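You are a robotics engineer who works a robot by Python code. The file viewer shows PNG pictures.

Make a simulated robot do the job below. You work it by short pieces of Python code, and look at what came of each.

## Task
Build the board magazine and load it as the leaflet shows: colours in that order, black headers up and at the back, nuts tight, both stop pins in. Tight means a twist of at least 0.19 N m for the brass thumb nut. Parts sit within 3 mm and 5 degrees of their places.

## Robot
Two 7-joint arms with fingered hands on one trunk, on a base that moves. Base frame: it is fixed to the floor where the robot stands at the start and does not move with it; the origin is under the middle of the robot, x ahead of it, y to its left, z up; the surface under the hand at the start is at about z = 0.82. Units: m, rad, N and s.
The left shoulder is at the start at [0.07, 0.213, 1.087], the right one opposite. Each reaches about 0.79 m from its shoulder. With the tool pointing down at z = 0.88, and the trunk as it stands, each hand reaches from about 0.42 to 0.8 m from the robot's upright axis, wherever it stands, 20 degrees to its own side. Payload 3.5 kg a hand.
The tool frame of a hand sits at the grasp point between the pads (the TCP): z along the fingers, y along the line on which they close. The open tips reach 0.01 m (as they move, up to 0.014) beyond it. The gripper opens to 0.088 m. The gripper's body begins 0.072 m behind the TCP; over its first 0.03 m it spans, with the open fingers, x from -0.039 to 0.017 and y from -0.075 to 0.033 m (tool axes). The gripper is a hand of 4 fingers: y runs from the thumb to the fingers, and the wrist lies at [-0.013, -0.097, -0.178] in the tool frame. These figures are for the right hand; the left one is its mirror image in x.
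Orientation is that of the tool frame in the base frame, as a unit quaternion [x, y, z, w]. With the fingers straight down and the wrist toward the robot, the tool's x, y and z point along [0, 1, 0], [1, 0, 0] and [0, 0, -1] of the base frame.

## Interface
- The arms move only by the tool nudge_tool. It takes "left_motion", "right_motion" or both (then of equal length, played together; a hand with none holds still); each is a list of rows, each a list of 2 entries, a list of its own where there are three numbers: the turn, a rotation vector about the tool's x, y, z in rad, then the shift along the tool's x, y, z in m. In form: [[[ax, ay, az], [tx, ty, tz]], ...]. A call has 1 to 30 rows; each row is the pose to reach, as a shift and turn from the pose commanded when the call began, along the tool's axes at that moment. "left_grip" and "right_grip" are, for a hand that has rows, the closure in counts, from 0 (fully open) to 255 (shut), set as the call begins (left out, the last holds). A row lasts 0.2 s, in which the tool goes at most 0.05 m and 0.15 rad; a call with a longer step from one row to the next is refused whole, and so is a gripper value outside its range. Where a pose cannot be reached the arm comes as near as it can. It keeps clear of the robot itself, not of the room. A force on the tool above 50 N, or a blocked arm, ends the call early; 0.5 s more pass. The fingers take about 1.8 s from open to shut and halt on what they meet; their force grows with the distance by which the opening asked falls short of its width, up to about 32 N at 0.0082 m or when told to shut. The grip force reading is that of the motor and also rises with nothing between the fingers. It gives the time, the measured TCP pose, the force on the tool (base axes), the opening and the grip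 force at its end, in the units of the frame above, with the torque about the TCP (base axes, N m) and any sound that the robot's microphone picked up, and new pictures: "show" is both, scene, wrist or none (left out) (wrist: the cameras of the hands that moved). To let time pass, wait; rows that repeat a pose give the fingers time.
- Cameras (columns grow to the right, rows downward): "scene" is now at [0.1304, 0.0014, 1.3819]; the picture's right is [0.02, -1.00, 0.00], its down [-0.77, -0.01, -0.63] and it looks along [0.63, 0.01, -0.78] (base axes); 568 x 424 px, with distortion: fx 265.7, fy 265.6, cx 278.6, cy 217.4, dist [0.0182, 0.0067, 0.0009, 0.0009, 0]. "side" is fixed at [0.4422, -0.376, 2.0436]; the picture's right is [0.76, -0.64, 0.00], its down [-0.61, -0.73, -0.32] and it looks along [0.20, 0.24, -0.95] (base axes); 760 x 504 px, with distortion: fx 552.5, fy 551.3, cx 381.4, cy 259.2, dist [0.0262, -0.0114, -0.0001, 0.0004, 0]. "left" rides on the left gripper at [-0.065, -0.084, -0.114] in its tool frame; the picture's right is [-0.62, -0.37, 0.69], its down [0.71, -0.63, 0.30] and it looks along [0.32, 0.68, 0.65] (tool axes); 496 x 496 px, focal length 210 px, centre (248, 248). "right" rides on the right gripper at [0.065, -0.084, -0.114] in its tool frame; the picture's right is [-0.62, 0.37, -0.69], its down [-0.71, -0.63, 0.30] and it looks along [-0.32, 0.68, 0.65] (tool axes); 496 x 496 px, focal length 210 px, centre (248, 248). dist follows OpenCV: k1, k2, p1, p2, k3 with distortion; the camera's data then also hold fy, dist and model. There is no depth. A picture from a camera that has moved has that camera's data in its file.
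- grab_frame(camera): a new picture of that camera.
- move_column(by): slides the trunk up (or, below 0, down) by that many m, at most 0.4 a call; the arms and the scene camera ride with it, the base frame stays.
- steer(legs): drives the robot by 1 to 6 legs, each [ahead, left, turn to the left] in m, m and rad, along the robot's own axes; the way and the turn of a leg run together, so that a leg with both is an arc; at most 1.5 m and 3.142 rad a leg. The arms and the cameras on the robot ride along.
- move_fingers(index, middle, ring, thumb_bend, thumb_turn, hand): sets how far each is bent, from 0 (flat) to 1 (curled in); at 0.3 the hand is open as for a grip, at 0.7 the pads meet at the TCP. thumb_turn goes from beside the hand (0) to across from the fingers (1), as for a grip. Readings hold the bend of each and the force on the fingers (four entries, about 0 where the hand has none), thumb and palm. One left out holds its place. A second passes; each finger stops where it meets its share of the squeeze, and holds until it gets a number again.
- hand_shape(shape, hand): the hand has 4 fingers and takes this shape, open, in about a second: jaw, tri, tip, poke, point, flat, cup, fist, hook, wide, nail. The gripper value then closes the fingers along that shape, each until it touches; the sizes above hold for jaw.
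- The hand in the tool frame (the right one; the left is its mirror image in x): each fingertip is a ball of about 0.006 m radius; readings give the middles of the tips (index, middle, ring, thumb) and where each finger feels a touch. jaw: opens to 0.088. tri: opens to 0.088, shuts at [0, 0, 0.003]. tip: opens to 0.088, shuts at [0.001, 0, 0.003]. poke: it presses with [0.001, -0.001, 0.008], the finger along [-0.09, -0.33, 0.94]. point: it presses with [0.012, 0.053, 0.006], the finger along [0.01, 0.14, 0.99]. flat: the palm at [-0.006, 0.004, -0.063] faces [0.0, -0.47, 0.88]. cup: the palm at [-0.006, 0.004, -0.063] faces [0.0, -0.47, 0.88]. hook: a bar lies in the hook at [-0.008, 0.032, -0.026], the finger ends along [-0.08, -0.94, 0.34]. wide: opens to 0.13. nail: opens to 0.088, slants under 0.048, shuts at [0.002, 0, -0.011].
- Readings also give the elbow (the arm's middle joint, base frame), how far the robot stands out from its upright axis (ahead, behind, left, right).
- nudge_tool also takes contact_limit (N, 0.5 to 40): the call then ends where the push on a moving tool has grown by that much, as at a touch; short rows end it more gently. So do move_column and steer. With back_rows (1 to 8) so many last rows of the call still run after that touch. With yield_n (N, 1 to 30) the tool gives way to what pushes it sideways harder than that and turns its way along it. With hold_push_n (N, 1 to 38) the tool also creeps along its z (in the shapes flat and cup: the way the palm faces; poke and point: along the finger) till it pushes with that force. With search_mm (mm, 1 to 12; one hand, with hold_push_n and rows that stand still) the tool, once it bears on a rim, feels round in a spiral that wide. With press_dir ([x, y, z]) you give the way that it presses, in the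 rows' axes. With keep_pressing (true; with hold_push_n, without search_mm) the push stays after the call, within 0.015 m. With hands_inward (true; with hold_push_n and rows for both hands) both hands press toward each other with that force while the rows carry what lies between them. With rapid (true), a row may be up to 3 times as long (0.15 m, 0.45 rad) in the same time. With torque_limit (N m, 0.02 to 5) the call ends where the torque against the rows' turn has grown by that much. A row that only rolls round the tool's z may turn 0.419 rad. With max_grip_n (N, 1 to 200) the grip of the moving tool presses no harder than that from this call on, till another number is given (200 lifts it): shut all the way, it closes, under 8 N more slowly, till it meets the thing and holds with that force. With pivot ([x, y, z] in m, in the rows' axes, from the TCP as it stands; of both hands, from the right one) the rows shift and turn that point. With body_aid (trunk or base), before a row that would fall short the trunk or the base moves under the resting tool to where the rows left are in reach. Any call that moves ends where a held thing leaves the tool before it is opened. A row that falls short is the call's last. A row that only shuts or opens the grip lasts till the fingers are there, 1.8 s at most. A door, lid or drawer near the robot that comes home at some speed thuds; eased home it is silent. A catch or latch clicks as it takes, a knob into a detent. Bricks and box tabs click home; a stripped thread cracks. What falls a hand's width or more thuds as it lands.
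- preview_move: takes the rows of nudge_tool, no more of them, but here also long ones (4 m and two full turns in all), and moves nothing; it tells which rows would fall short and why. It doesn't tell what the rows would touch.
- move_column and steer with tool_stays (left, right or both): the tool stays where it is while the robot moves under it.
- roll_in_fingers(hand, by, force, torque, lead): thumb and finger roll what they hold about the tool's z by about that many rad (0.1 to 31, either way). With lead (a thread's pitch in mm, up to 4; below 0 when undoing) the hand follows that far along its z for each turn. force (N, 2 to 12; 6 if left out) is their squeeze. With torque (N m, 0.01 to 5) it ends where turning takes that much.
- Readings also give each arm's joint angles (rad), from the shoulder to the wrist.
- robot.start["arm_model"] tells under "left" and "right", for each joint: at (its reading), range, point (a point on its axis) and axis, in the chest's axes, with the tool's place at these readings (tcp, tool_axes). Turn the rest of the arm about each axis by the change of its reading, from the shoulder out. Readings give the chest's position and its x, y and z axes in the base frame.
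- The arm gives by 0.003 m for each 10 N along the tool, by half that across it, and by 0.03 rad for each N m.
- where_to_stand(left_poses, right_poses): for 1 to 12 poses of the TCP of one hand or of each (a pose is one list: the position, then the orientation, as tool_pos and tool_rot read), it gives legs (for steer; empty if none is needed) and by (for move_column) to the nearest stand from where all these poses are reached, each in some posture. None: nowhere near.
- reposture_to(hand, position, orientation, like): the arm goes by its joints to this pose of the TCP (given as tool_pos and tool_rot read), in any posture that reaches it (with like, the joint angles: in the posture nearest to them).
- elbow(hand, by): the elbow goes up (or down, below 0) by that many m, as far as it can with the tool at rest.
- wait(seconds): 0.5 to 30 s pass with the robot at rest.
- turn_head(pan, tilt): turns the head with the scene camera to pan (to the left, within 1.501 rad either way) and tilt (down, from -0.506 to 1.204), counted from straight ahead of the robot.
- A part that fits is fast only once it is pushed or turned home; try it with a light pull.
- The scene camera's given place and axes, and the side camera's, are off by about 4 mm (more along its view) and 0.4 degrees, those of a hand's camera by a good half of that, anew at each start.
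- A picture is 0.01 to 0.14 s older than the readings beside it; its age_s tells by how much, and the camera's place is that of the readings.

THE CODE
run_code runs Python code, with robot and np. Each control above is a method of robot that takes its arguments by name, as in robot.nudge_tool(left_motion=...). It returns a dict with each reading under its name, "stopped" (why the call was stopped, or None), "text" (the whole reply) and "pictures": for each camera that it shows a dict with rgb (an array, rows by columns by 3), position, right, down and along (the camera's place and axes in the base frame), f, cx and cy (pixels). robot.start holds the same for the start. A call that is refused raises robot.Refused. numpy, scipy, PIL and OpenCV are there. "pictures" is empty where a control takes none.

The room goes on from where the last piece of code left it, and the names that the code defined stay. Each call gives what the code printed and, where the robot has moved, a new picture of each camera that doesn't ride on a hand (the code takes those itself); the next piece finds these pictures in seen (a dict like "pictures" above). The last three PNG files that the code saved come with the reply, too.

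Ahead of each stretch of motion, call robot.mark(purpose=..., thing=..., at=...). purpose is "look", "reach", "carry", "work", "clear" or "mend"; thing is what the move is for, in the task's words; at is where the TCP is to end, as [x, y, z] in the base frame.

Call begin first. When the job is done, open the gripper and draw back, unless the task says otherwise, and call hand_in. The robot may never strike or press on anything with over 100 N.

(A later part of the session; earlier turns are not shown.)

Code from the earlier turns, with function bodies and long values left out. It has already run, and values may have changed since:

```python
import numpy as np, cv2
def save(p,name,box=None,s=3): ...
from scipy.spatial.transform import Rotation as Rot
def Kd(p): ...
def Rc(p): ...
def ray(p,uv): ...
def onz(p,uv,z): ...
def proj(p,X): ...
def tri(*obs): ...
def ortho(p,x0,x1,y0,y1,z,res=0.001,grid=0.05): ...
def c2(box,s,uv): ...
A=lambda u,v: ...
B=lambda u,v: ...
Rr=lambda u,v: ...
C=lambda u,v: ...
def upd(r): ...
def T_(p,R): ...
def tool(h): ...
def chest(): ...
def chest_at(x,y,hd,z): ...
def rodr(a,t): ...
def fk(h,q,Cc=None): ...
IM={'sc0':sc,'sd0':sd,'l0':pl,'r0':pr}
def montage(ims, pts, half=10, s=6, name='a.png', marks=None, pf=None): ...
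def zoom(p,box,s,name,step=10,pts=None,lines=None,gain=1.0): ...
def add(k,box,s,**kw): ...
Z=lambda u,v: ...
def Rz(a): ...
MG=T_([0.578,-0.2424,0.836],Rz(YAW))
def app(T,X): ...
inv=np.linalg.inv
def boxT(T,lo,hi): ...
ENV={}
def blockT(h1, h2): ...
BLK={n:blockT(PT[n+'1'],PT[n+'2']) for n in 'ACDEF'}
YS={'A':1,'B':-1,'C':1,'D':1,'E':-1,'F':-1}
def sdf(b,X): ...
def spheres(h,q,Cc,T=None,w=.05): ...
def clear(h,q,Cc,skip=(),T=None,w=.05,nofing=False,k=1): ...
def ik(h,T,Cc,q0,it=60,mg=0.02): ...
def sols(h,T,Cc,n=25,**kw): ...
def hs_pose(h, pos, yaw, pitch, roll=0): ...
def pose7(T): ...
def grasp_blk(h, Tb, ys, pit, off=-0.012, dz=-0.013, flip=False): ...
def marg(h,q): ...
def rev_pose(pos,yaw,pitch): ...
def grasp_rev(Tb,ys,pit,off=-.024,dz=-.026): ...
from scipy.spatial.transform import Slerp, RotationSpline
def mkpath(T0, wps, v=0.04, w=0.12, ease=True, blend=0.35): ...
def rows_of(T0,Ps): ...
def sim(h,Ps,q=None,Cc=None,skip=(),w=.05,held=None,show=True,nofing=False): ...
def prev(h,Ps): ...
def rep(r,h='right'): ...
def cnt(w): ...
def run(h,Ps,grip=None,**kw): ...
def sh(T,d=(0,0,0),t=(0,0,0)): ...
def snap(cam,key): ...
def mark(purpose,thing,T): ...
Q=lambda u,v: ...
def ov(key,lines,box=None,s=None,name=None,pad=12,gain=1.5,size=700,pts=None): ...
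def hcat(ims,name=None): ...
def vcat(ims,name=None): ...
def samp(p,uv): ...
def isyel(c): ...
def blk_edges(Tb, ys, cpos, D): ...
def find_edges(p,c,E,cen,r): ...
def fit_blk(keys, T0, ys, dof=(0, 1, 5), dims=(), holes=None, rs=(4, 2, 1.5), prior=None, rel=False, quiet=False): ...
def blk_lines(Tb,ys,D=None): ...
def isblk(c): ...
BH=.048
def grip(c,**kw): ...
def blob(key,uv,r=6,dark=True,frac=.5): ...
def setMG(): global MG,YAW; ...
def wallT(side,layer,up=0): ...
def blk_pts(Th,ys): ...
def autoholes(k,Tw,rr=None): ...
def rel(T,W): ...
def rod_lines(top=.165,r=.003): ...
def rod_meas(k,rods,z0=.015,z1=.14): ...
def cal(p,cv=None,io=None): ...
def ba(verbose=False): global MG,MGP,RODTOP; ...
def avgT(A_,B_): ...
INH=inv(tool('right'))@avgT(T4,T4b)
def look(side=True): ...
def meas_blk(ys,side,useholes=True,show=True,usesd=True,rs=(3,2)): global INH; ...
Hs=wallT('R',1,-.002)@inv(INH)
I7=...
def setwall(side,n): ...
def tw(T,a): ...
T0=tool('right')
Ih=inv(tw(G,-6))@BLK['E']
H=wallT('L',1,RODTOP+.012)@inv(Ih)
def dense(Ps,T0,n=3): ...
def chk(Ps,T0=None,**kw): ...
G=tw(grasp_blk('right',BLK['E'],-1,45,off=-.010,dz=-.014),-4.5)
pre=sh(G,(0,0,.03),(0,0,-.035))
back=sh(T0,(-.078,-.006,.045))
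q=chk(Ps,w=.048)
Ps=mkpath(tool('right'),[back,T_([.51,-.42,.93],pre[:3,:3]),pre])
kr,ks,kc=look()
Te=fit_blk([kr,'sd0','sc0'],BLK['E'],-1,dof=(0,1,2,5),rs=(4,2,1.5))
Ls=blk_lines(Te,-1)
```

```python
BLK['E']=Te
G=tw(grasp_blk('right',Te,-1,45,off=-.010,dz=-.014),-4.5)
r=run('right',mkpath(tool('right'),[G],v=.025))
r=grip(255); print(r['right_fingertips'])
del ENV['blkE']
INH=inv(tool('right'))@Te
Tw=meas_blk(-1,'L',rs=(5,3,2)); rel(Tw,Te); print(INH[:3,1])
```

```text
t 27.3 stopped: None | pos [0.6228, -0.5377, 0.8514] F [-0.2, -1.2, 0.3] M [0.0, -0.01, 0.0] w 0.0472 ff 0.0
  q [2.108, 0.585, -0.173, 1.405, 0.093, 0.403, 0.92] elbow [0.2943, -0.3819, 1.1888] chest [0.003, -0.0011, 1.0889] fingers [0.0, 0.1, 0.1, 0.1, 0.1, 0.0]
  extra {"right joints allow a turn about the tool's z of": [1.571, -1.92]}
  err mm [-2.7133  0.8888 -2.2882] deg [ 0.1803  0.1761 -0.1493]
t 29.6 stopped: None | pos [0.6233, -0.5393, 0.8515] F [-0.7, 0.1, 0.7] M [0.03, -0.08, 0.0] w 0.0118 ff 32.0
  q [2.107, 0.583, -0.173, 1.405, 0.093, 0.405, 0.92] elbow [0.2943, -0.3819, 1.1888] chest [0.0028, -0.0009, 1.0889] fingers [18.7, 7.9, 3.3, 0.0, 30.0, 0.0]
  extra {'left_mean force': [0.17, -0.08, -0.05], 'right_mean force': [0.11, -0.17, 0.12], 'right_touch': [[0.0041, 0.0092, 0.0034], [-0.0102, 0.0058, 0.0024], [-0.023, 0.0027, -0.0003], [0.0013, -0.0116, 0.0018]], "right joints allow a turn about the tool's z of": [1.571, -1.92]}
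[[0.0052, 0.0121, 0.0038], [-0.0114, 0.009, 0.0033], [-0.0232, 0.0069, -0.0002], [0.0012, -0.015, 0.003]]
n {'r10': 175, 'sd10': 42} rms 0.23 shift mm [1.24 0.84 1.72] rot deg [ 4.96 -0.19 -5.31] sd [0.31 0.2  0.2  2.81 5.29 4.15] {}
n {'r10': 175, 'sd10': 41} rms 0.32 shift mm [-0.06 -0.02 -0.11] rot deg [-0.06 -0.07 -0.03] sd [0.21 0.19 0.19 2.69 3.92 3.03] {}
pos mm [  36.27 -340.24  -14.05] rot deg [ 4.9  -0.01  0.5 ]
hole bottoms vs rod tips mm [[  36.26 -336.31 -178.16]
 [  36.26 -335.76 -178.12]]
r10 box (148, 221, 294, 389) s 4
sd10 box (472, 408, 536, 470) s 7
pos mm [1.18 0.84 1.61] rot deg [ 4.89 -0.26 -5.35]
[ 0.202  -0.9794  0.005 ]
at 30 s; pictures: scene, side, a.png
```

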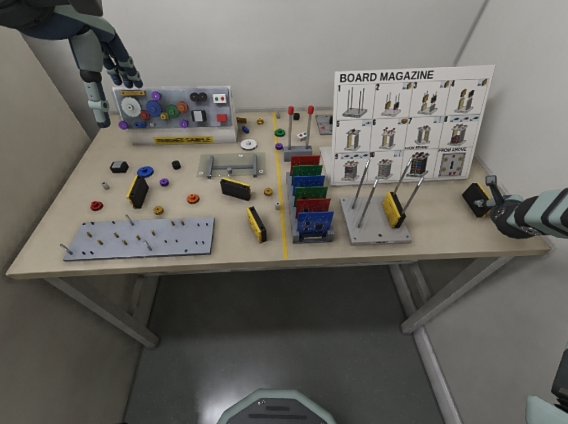

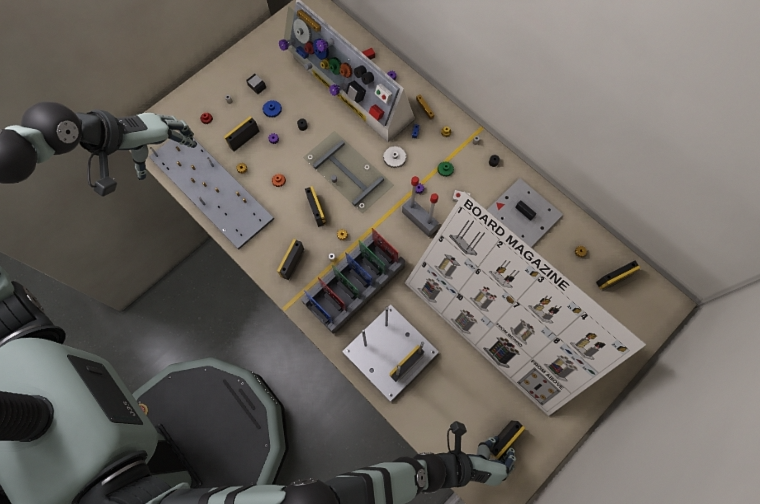

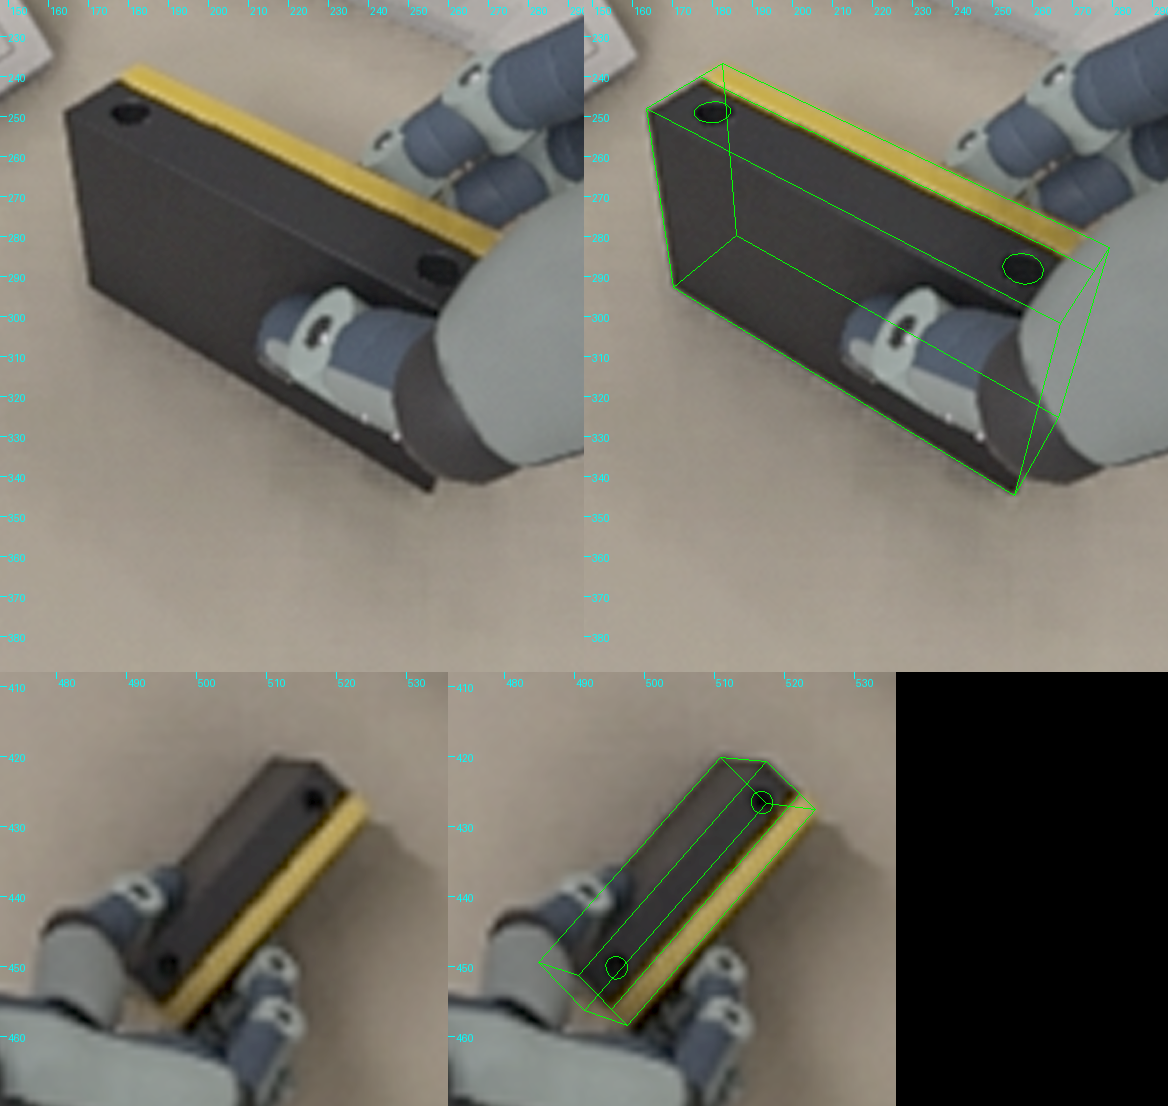

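```python
def relax(I,a): return T_([0,0,0],Rz(np.radians(a)))@I
INH=relax(INH,-3)
H=wallT('L',1,RODTOP+.012)@inv(INH); T0=tool('right')
Ps=mkpath(T0,[sh(T0,(-.005,.01,.09)),sh(H,(0,-.19,.02)),sh(H,(0,-.03,.015)),H]); q=chk(Ps,w=.016,held=blk_pts(INH,-1))
mark('carry','guide block',wallT('L',1)@inv(INH))
r=run('right',Ps)
Tw=meas_blk(-1,'L',rs=(5,3,2)); print(INH[:3,1])
```

```text
39 rows; ik err 0.0001; margin 0.17; q [ 2.74 -0.23  0.34  2.01  0.81 -0.03  1.73] elbow [ 0.208 -0.137  1.34 ] 
   [(0.006, 'table*', 'held', 0), (0.014, 'rodBL*', 'held', 38), (0.014, 'rodFL*', 'held', 38), (0.014, 'table', 'finger', 0), (0.027, 'rodFL', 'finger', 38), (0.028, 'rodBR*', 'held', 30)]
t 33.3 stopped: None | pos [0.5619, -0.2031, 1.0437] F [0.8, -0.1, -0.8] M [-0.04, 0.04, 0.02] w 0.0105 ff 31.7
  q [2.719, -0.152, 0.407, 2.011, 0.913, -0.003, 1.688] elbow [0.2144, -0.1558, 1.3413] chest [0.002, 0.001, 1.0876] fingers [20.1, 11.0, 5.1, 0.1, 31.7, 0.0]
  extra {'right_touch': [[0.0054, 0.0084, 0.0029], [-0.0067, 0.0068, 0.003], [-0.0215, 0.0035, 0.001], [-0.0001, -0.0119, 0.0019]], "right joints allow a turn about the tool's z of": [2.443, -1.047]}
  err mm [0.2576 1.0333 1.3536] deg [-0.2961  0.2264  0.0929]
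n {'r11': 164, 'sd11': 51} rms 0.34 shift mm [ 2.67 -2.66 -4.62] rot deg [2.66 7.69 0.  ] sd [0.29 0.14 0.13 2.66 4.33 4.15] {}
n {'r11': 163, 'sd11': 50} rms 0.37 shift mm [-0.86  0.09 -0.02] rot deg [-0.26 -0.56  0.63] sd [0.1  0.13 0.13 2.41 2.45 2.07] {}
pos mm [  2.2   -1.47 173.01] rot deg [2.15 7.37 0.71]
hole bottoms vs rod tips mm [[-3.7  -0.08 13.27]
 [-4.24  0.86  5.08]]
r11 box (145, 231, 290, 389) s 4
sd11 box (343, 283, 408, 350) s 7
[ 0.1743 -0.9842 -0.0316]
at 33 s; pictures: scene, side, a.png
```

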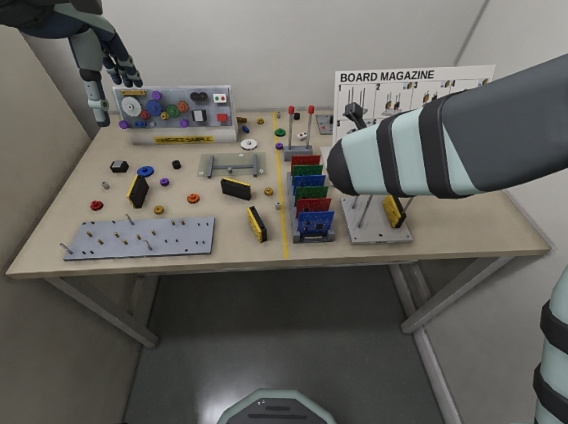

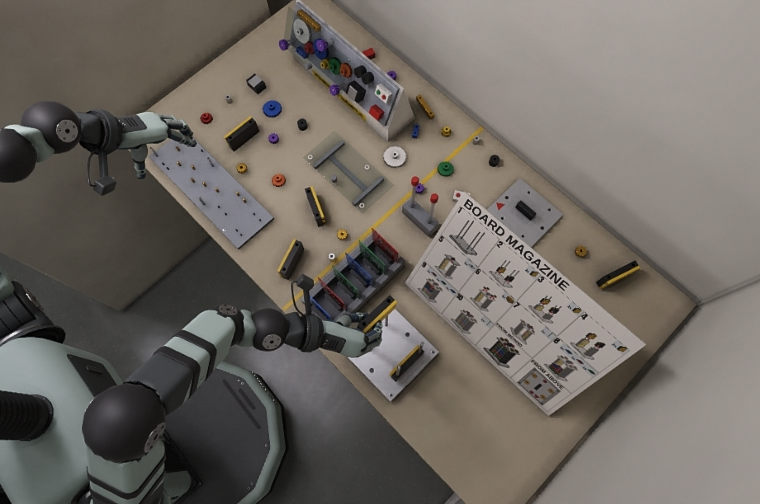

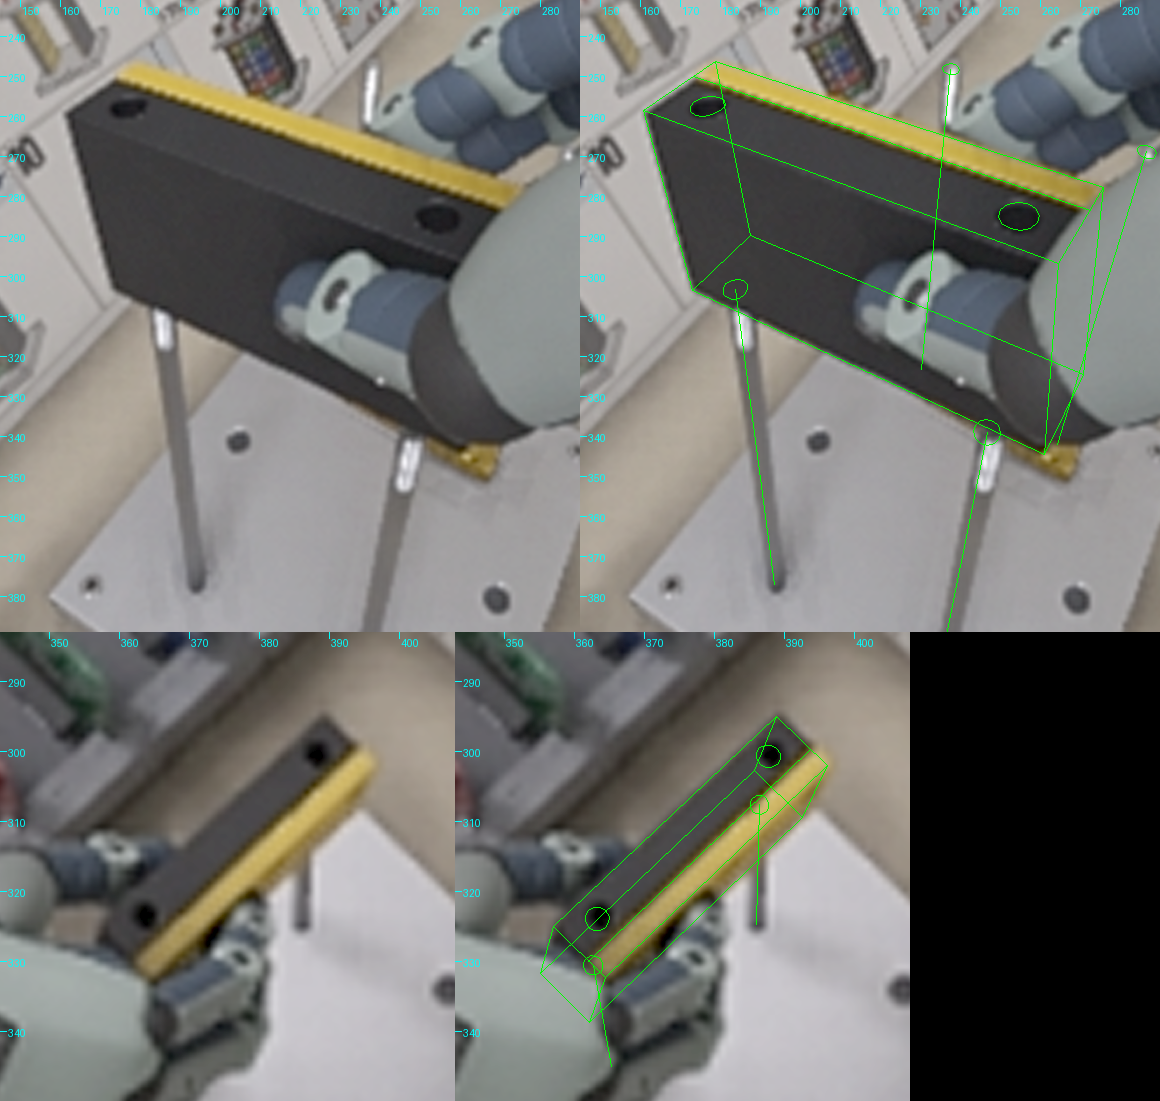

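```python
def align(side,ys,up=.005,**kw):
    H=wallT(side,1,RODTOP+up)@inv(INH)
    run('right',mkpath(tool('right'),[H],v=.008,w=.045)+[H])
    return meas_blk(ys,side,**kw)
Tw=align('L',-1); print(INH[:3,1])
```

```text
t 34.8 stopped: None | pos [0.5605, -0.2025, 1.0388] F [0.3, -0.4, -0.7] M [-0.02, 0.0, 0.03] w 0.0105 ff 31.8
  q [2.635, -0.15, 0.483, 2.058, 1.094, 0.147, 1.861] elbow [0.2308, -0.1558, 1.3294] chest [0.002, 0.001, 1.0876] fingers [19.3, 10.8, 5.3, 0.0, 32.0, 0.0]
  extra {'right_touch': [[0.0053, 0.0089, 0.0027], [-0.0067, 0.0069, 0.0035], [-0.0232, 0.0037, 0.0006], [0.0005, -0.0124, 0.0022]], "right joints allow a turn about the tool's z of": [2.269, -1.047]}
  err mm [-0.799  -0.4954  0.4895] deg [ 0.247  -0.1078 -0.1918]
n {'r12': 160, 'sd12': 51} rms 0.27 shift mm [ 0.69  0.91 -0.2 ] rot deg [-0.4  -0.1  -0.14] sd [0.3  0.14 0.13 2.6  4.5  4.04] {}
n {'r12': 160, 'sd12': 50} rms 0.35 shift mm [-0.1   0.02 -0.08] rot deg [-0.13 -0.05  0.02] sd [0.13 0.14 0.13 2.54 2.7  2.33] {}
pos mm [ -0.26   0.4  169.53] rot deg [-0.29 -0.27 -0.31]
hole bottoms vs rod tips mm [[-0.03  0.42  5.12]
 [-0.03  0.08  5.42]]
r12 box (145, 230, 291, 389) s 4
sd12 box (343, 283, 406, 350) s 7
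[ 0.1685 -0.9854 -0.0244]
at 35 s; pictures: scene, side, a.png
```

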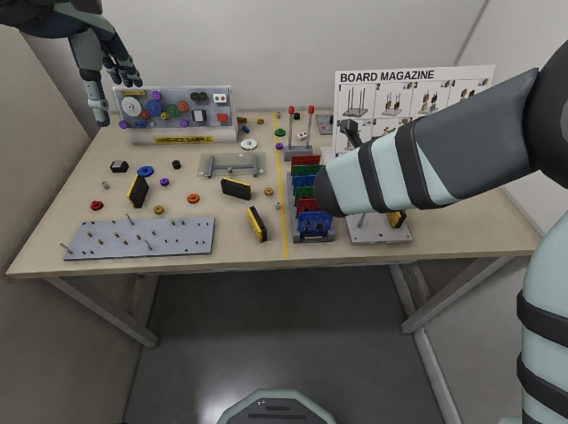

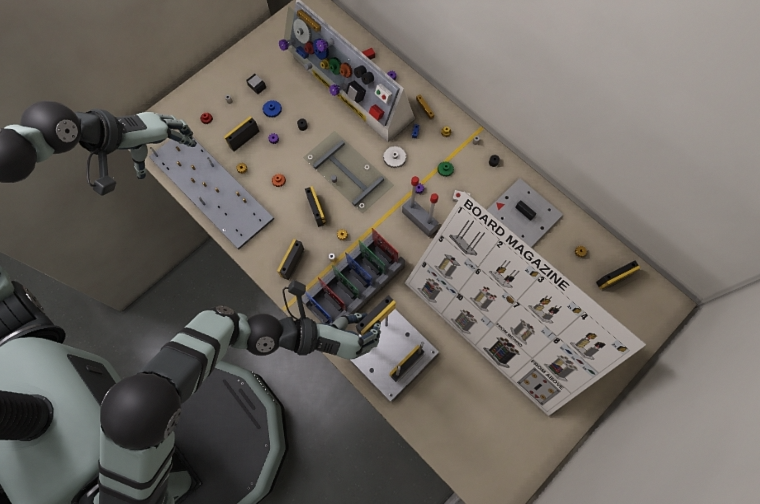

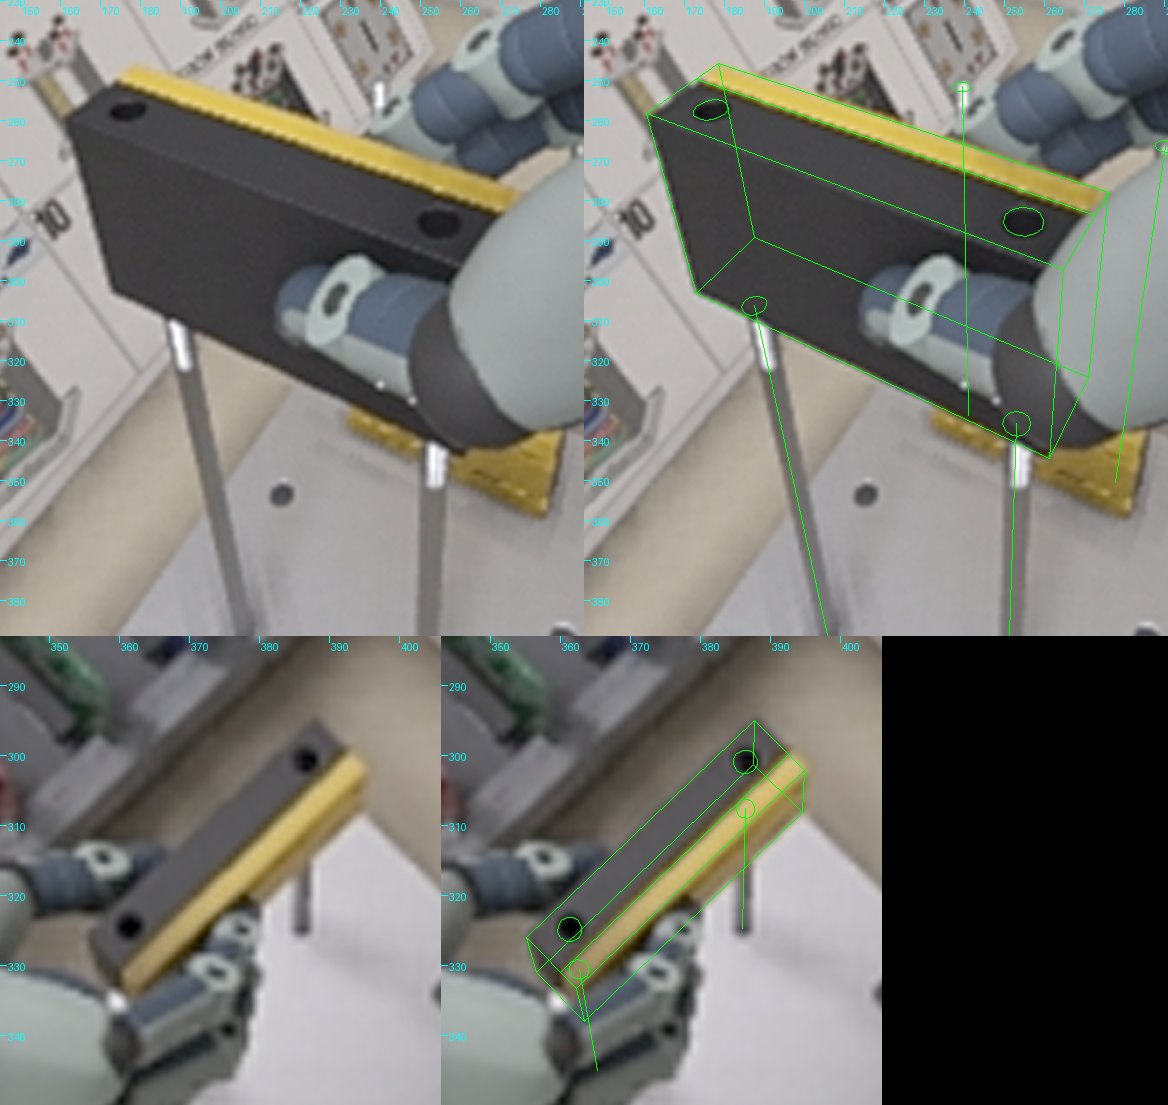

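```python
def lower(side,layer,cl=5,go=True):
    H=wallT(side,1,RODTOP+.003)@inv(INH); Hs=wallT(side,layer,-.003)@inv(INH); D=H[2,3]-Hs[2,3]
    Ps=[H]+[sh(H,(0,0,-z)) for z in(.003,.006,.010)]+[sh(H,(0,0,-z)) for z in np.linspace(.01,D-.009,max(2,int(D/.02)))[1:]]+[sh(Hs,(0,0,z)) for z in(.006,.003,0)]
    sim('right',Ps,w=.016,skip=('stack'+side,))
    if go:
        r=run('right',Ps,contact_limit=cl); rel(tool('right')@INH,wallT(side,layer)); return r
r=lower('L',1)
kr,ks,kc=look(); ov(kr,blk_lines(wallT('L',1),-1),pad=25,name='a.png')
```

```text
14 rows; ik err 0.0001; margin 0.08; q [ 2.09 -0.32  0.32  1.92  1.17  0.38  2.22] elbow [ 0.324 -0.111  1.202] 
   [(0.001, 'rodFL', 'finger', 5), (0.006, 'base', 'finger', 13), (0.022, 'table', 'finger', 13), (0.03, 'brd1', 'hand', 10), (0.033, 'rodBL', 'finger', 5), (0.047, 'stackR', 'finger', 9)]
t 37.0 stopped: stopped in row 5 (right hand): the force on the tool changed by as much as was asked; the commanded pose now lies on the row's line, as far along as the tool got | pos [0.56, -0.2021, 1.015] F [-1.6, 0.2, -0.8] M [0.0, 0.05, -0.01] w 0.0105 ff 31.7
  q [2.574, -0.166, 0.466, 2.066, 1.091, 0.195, 1.913] elbow [0.2466, -0.1497, 1.3179] chest [0.0016, 0.0011, 1.0875] fingers [19.1, 11.2, 6.5, 0.1, 32.9, 0.1]
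  extra {'right_touch': [[0.0059, 0.0084, 0.003], [-0.0072, 0.0072, 0.0031], [-0.0234, 0.0042, -0.0001], [-0.0005, -0.0121, 0.0018]], "right joints allow a turn about the tool's z of": [2.269, -0.524], 'stopped in row 5 (right hand)': "the force on the tool changed by as much as was asked; the commanded pose now lies on the row's line, as far along as the tool got"}
  err mm [ -0.7487   0.7807 148.6917] deg [ 0.0201 -0.0106  0.3459]
pos mm [ -0.72   0.91 145.7 ] rot deg [ 0.02 -0.01  0.35]
r13 box (165, 323, 290, 445) s 5
at 37 s; pictures: scene, side, a.png
```

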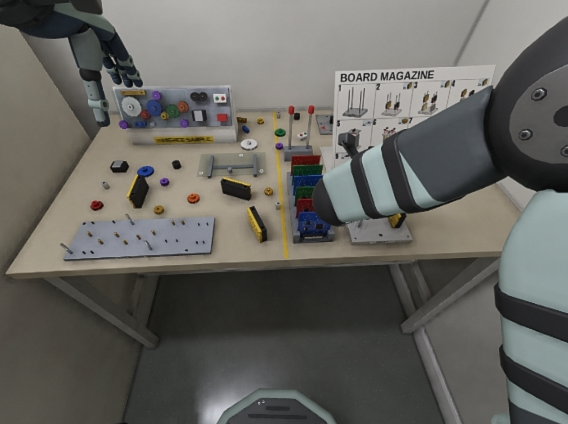

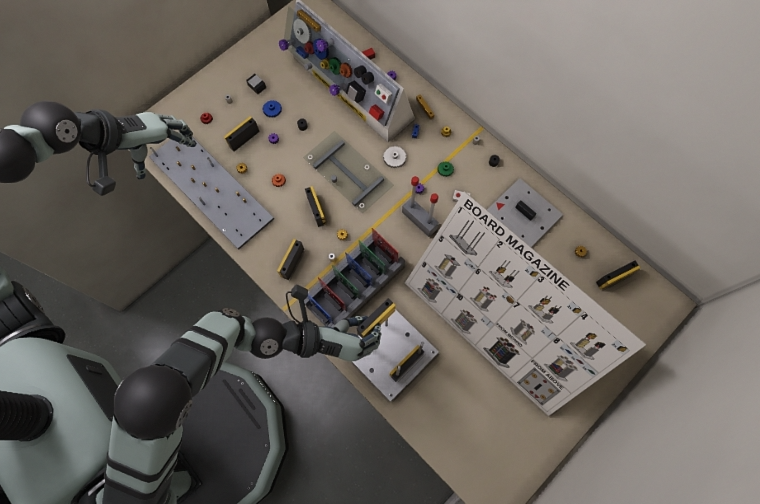

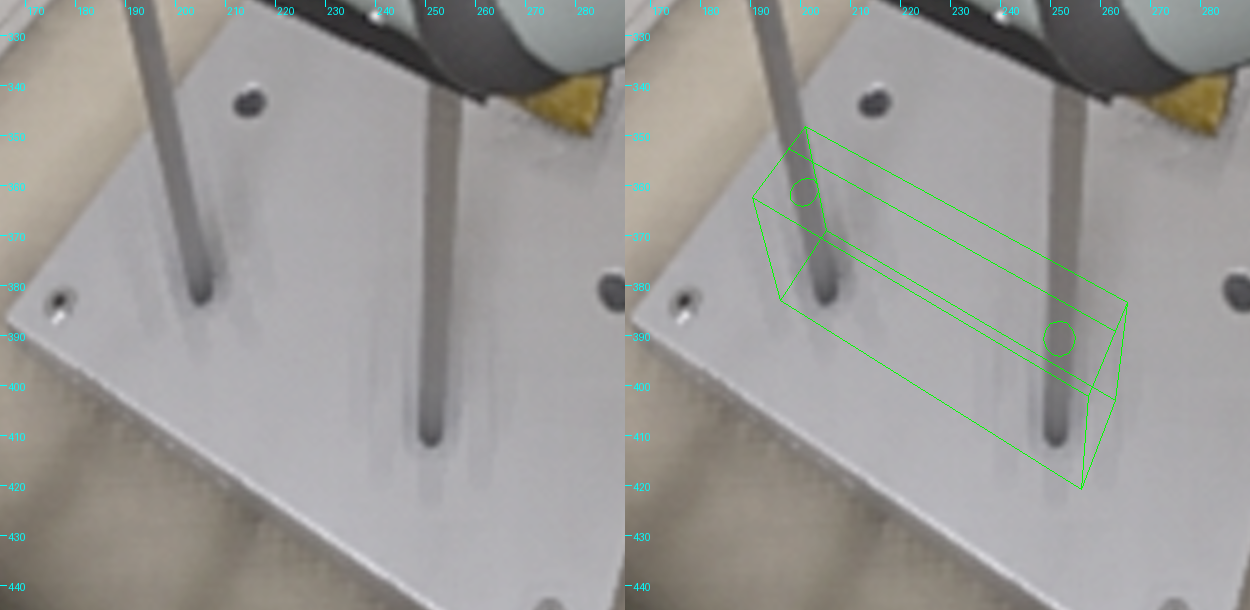

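```python
def lower2(side,layer,cl=9):
    Hs=wallT(side,layer,-.003)@inv(INH); T0=tool('right'); D=T0[2,3]-Hs[2,3]
    Hs=T_([T0[0,3],T0[1,3],Hs[2,3]],T0[:3,:3])
    Ps=[sh(Hs,(0,0,z)) for z in np.linspace(D,.009,max(2,int(D/.02)))[1:]]+[sh(Hs,(0,0,z)) for z in(.006,.003,0)]
    r=run('right',Ps,contact_limit=cl); rel(tool('right')@INH,wallT(side,layer)); return r
r=lower2('L',1)
kr,ks,kc=look(); ov(kr,blk_lines(wallT('L',1),-1),pad=25,name='a.png')
```

```text
t 43.6 stopped: None | pos [0.5599, -0.2029, 0.8679] F [-0.1, -0.5, 5.7] M [0.02, -0.01, 0.02] w 0.0105 ff 31.9
  q [2.086, -0.281, 0.358, 1.932, 1.225, 0.414, 2.218] elbow [0.3301, -0.121, 1.1997] chest [0.0016, 0.0006, 1.0874] fingers [21.1, 10.7, 4.9, 0.0, 30.8, 0.0]
  extra {'right_touch': [[0.006, 0.009, 0.0032], [-0.0089, 0.0072, 0.0035], [-0.0224, 0.0049, 0.0], [-0.0002, -0.0117, 0.0022]], "right joints allow a turn about the tool's z of": [2.618, -0.175]}
  err mm [-0.1    -0.8     1.5917] deg [-0.1303 -0.2327 -0.1952]
pos mm [-0.92  0.11 -1.36] rot deg [-0.13 -0.23  0.15]
r14 box (134, 219, 300, 368) s 4
at 44 s; pictures: scene, side, a.png
```

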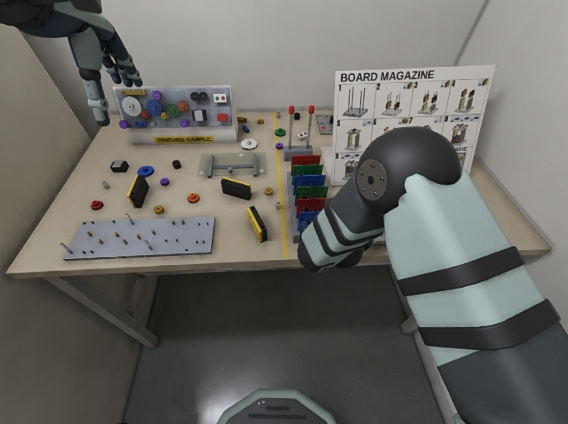

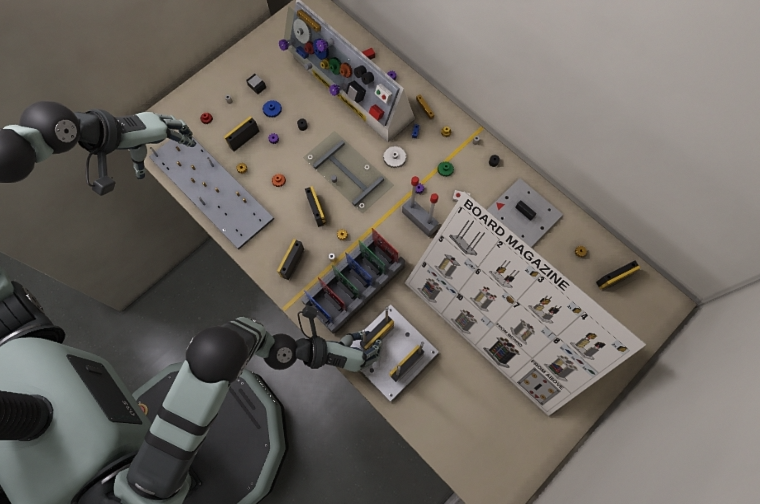

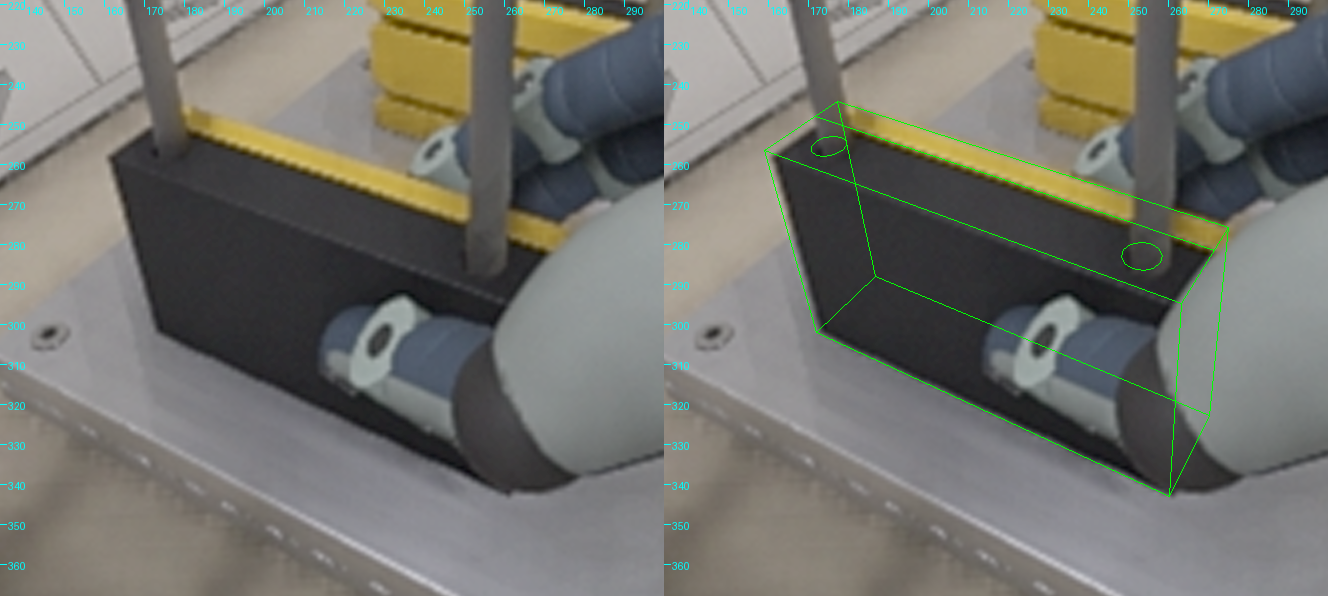

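```python
setwall('L',1)
T0=tool('right')
G=tw(grasp_blk('right',BLK['B'],-1,45,off=-.008,dz=-.014),-3)
pre=sh(G,(0,0,.04),(0,0,-.02)); back=sh(T0,(-.075,-.006,.075))
m1=hs_pose('right',[.52,-.12,.985],np.radians(25),np.radians(48)); m2=hs_pose('right',[.615,.05,.965],np.radians(62),np.radians(45))
Ps=mkpath(T0,[back,m1,m2,pre,G]); q=chk(Ps,w=.048); prev('right',Ps)
Ih=inv(tw(G,-6))@BLK['B']; H=wallT('L',1,RODTOP+.016)@inv(Ih)
P2=mkpath(G,[sh(G,(0,0,.08)),hs_pose('right',[.59,-.06,1.06],np.radians(25),np.radians(45)),H]); q=chk(P2,G,q=q,w=.016,skip=('blkB',),held=blk_pts(Ih,-1))
```

```text
45 rows; ik err 0.0001; margin 0.12; q [ 1.88 -0.25  0.53  1.15  0.22  0.27  0.68] elbow [ 0.345 -0.125  1.151] 
   [(0.01, 'stackL', 'finger', 0), (0.012, 'table', 'finger', 44), (0.013, 'blkB', 'finger', 42), (0.014, 'base', 'finger', 0), (0.014, 'rodFL', 'finger', 1), (0.021, 'brd3', 'finger', 26)]
every row is in reach
42 rows; ik err 0.0002; margin 0.15; q [2.59 0.04 0.63 1.93 1.22 0.08 1.58] elbow [ 0.245 -0.207  1.327] 
   [(0.006, 'table*', 'held', 0), (0.017, 'rodBL*', 'held', 39), (0.017, 'rodFL*', 'held', 38), (0.017, 'table', 'finger', 0), (0.03, 'blkA', 'hand', 0), (0.03, 'rodFL', 'finger', 38)]
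at 44 s; pictures: scene, side
```

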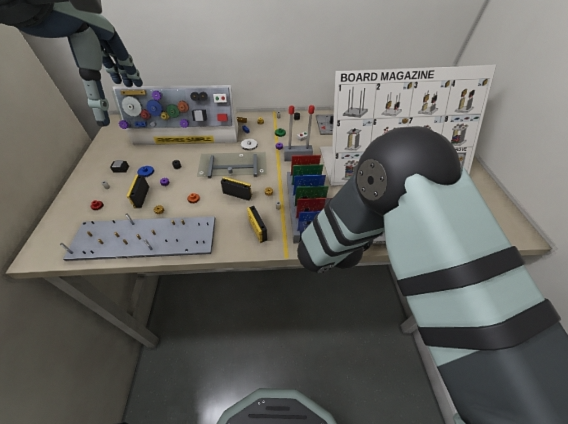

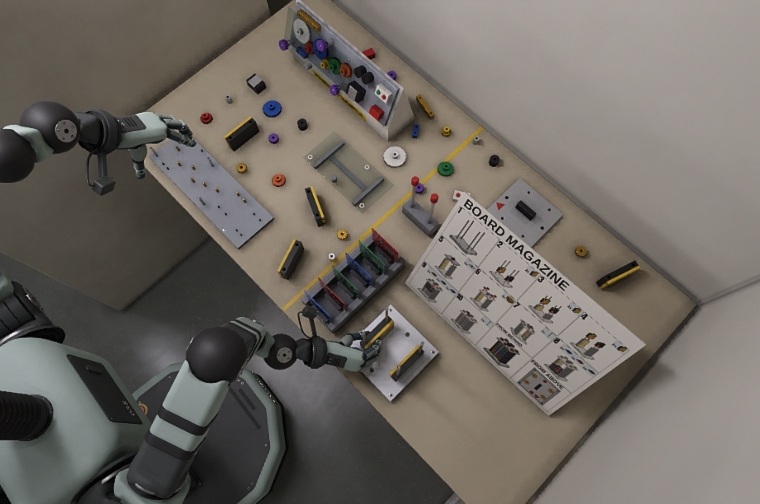

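```python
mark('clear','guide block',back)
grip(cnt(.048))
m1[2,3]=.997; m2[2,3]=.98
Ps=mkpath(tool('right'),[back,m1,m2,pre],ease=True)[:-1]+mkpath(pre,[G],v=.02); q=chk(Ps,w=.048)
mark('reach','guide block',G)
r=run('right',Ps)
kr,ks,kc=look()
Tb=fit_blk([kr,'sd0','l0'],BLK['B'],-1,dof=(0,1,2,5),rs=(4,2,1.5)); print(app(inv(Tb),tool('right')[:3,3]))
ov(kr,blk_lines(Tb,-1),pad=20,name='a.png')
```

```text
t 46.0 stopped: None | pos [0.5598, -0.203, 0.8681] F [0.3, -1.4, 0.1] M [0.01, -0.01, 0.01] w 0.047 ff 0.1
  q [2.089, -0.283, 0.36, 1.937, 1.227, 0.412, 2.22] elbow [0.3286, -0.1194, 1.2035] chest [0.0027, 0.0009, 1.0862] fingers [0.0, 0.1, 0.1, 0.0, 0.1, 0.0]
  extra {'left_mean force': [0.13, 0.07, -0.05], 'right_mean force': [-0.23, -0.22, 0.18], "right joints allow a turn about the tool's z of": [2.443, -0.175]}
57 rows; ik err 0.0002; margin 0.12; q [ 1.89 -0.24  0.55  1.16  0.22  0.28  0.67] elbow [ 0.347 -0.127  1.151] 
   [(0.01, 'stackL', 'finger', 0), (0.012, 'table', 'finger', 56), (0.013, 'blkB', 'finger', 51), (0.014, 'base', 'finger', 0), (0.014, 'rodFL', 'finger', 1), (0.025, 'blkA', 'hand', 56)]
t 50.3 stopped: None | pos [0.6608, 0.1224, 0.8539] F [1.1, 0.6, 0.5] M [0.01, 0.0, 0.02] w 0.0471 ff 0.0
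  q [1.89, -0.246, 0.541, 1.168, 0.22, 0.279, 0.679] elbow [0.3477, -0.1289, 1.1527] chest [0.0031, 0.0012, 1.0862] fingers [0.0, 0.0, 0.1, 0.1, 0.1, 0.1]
  extra {"right joints allow a turn about the tool's z of": [0.698, -1.222]}
  err mm [ 2.2525  0.3297 -1.2904] deg [ 0.2715  0.4468 -0.1801]
n {'r15': 141, 'sd0': 52, 'l0': 66} rms 0.32 shift mm [-0.37 -0.48 -1.64] rot deg [0.   0.   0.17] sd [0.19 0.16 0.2  2.11] {}
[-0.0066 -0.0045 -0.0136]
r15 box (146, 224, 308, 361) s 4
at 50 s; pictures: scene, side, a.png
```

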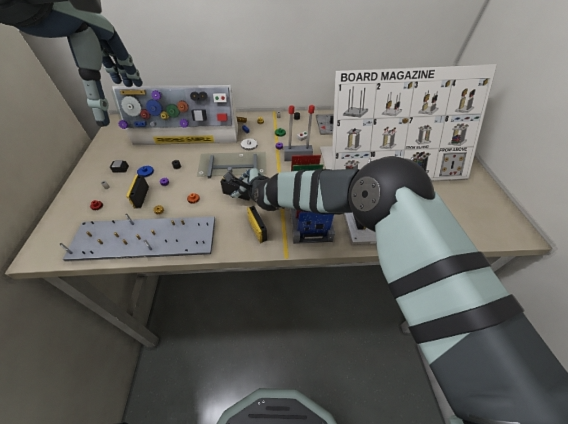

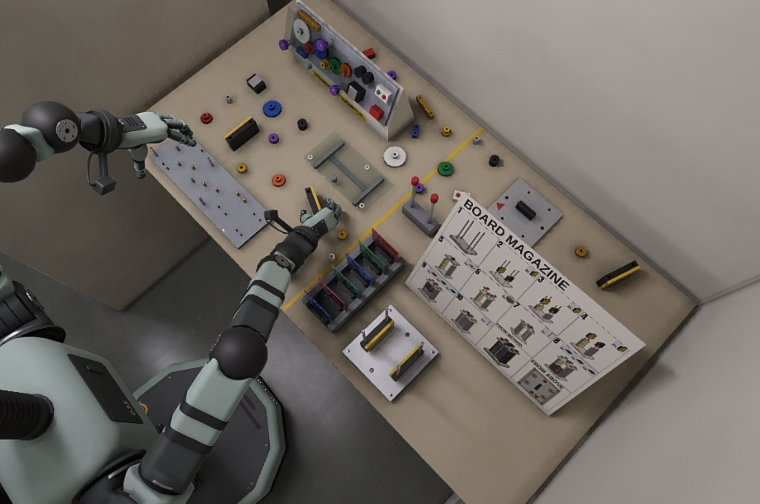

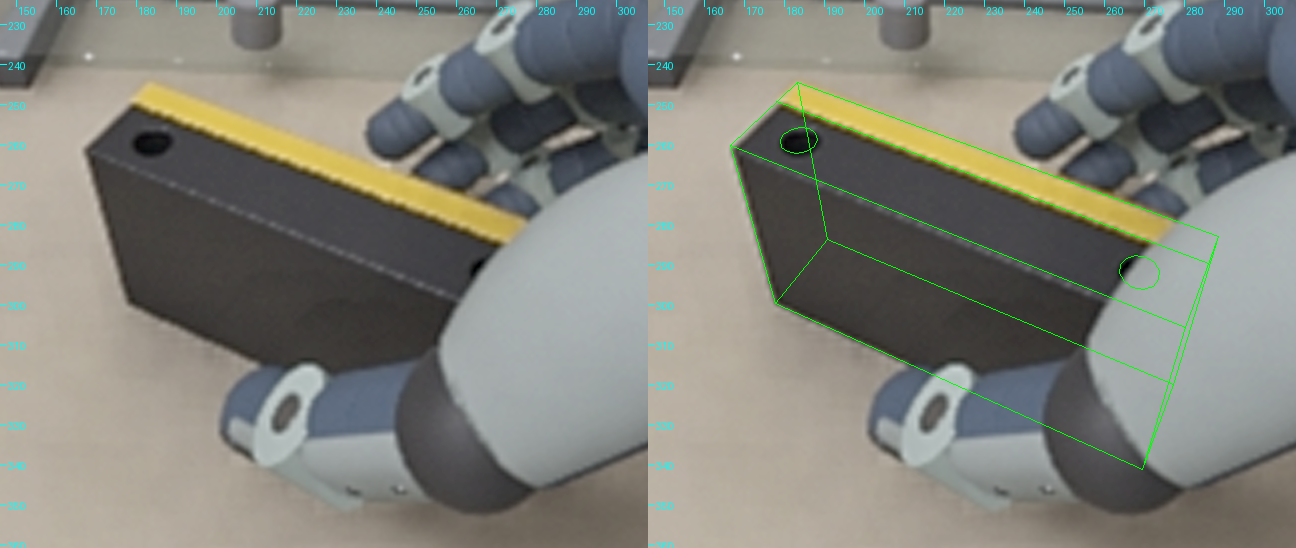

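```python
HOLES=[1,-1]
def autoholes(k,Tw,rr=None):
    o={}
    for sx in HOLES:
        c=cal(IM[k]); X=app(Tw,[.032*sx,0,0]); rpx=.0032*c['f']/np.linalg.norm(X-c['position']); u=proj(c,X)[0]
        ring=samp(IM[k],proj(c,app(Tw,[[.032*sx+.0046*np.cos(a),.0046*np.sin(a),0] for a in np.linspace(0,6.28,16)])))
        b=blob(k,u,rpx*1.45,frac=.4)
        if (ring.max(1)<95).mean()>.93 and np.linalg.norm(b-u)<2.5: o[(k,sx)]=b
    print('holes used',[k[1] for k in o]); return o
r=grip(255); del ENV['blkB']
INH=inv(tool('right'))@Tb; INH=relax(INH,7)
Tw=meas_blk(-1,'L',rs=(5,3,2),show=False); rel(Tw,Tb)
INH=relax(INH,-2)
H=wallT('L',1,RODTOP+.016)@inv(INH); T0=tool('right')
mm=T_([.59,-.07,1.065],Slerp([0,1],Rot.from_matrix([T0[:3,:3],H[:3,:3]]))(.7).as_matrix())
Ps=mkpath(T0,[sh(T0,(0,0,.09)),mm,sh(H,(0,.03,.012)),H]); q=chk(Ps,w=.016,held=blk_pts(INH,-1))
mark('carry','guide block',wallT('L',2)@inv(INH))
r=run('right',Ps)
Tw=meas_blk(-1,'L',rs=(6,4,3,2)); print(INH[:3,1])
```

```text
t 52.4 stopped: None | pos [0.6609, 0.1225, 0.8544] F [0.3, 0.0, 0.9] M [0.06, -0.05, -0.01] w 0.0098 ff 31.7
  q [1.89, -0.244, 0.541, 1.166, 0.22, 0.281, 0.679] elbow [0.3477, -0.1289, 1.1527] chest [0.0029, 0.0012, 1.0862] fingers [20.6, 7.7, 3.2, 0.1, 30.3, 0.0]
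  extra {'left_mean force': [-0.23, -0.03, 0.04], 'right_mean force': [0.29, -0.01, 0.2], 'right_touch': [[0.0041, 0.0107, 0.0032], [-0.0098, 0.0075, 0.0023], [-0.0231, 0.0041, -0.0002], [0.0023, -0.0102, 0.0021]], "right joints allow a turn about the tool's z of": [0.698, -1.222]}
n {'r16': 167, 'sd16': 33} rms 0.24 shift mm [ 0.08 -1.2   1.34] rot deg [ 5.42 -0.65 -0.91] sd [0.34 0.27 0.22 3.55 5.61 4.86] {}
holes used [1]
n {'r16': 167, 'sd16': 33} rms 0.29 shift mm [0.15 0.16 0.09] rot deg [-0.13  0.26 -0.16] sd [0.3  0.26 0.21 3.46 4.73 4.14] {}
pos mm [111.7  318.36 -14.13] rot deg [ 9.29  5.38 60.15]
hole bottoms vs rod tips mm [[ 120.45  294.9  -177.63]
 [  88.14  350.5  -177.61]]
pos mm [ 0.45 -2.92  1.67] rot deg [10.23 -0.56 -6.02]
42 rows; ik err 0.0002; margin 0.16; q [ 2.59 -0.02  0.6   1.93  1.23  0.08  1.57] elbow [ 0.246 -0.19   1.325] 
   [(0.005, 'table*', 'held', 0), (0.016, 'table', 'finger', 0), (0.018, 'rodBL*', 'held', 41), (0.018, 'rodFL*', 'held', 41), (0.03, 'blkA', 'hand', 0), (0.034, 'rodFL', 'finger', 39)]
t 55.7 stopped: None | pos [0.5665, -0.2011, 1.0475] F [-0.5, -1.0, -1.4] M [0.0, 0.03, 0.01] w 0.0084 ff 32.0
  q [2.592, -0.021, 0.606, 1.943, 1.232, 0.077, 1.585] elbow [0.2429, -0.1893, 1.3298] chest [0.0026, 0.0009, 1.0862] fingers [20.5, 10.0, 6.6, 0.1, 33.6, 0.0]
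  extra {'right_touch': [[0.005, 0.0092, 0.0039], [-0.0098, 0.0073, 0.0031], [-0.0232, 0.0057, 0.0001], [0.0006, -0.012, 0.0025]], "right joints allow a turn about the tool's z of": [2.618, -1.047]}
  err mm [-1.333   0.6422 -1.9468] deg [-0.1699  0.3547 -0.0913]
n {'r17': 145, 'sd17': 48} rms 0.28 shift mm [ 7.81  2.04 -3.59] rot deg [-4.88 10.1   3.09] sd [0.28 0.13 0.13 3.02 4.67 4.45] {}
holes used [1, -1]
n {'r17': 142, 'sd17': 47} rms 0.39 shift mm [-0.46 -0.01 -0.1 ] rot deg [-0.1  -0.35  0.28] sd [0.1  0.13 0.13 2.88 2.57 2.44] {}
pos mm [  6.14   2.74 174.61] rot deg [-5.07 10.14  3.3 ]
hole bottoms vs rod tips mm [[-1.62 -3.21 16.99]
 [-2.72 -0.05  5.58]]
r17 box (146, 236, 293, 387) s 4
sd17 box (345, 279, 407, 350) s 7
[ 0.1067 -0.9935 -0.0407]
at 56 s; pictures: scene, side, a.png
```

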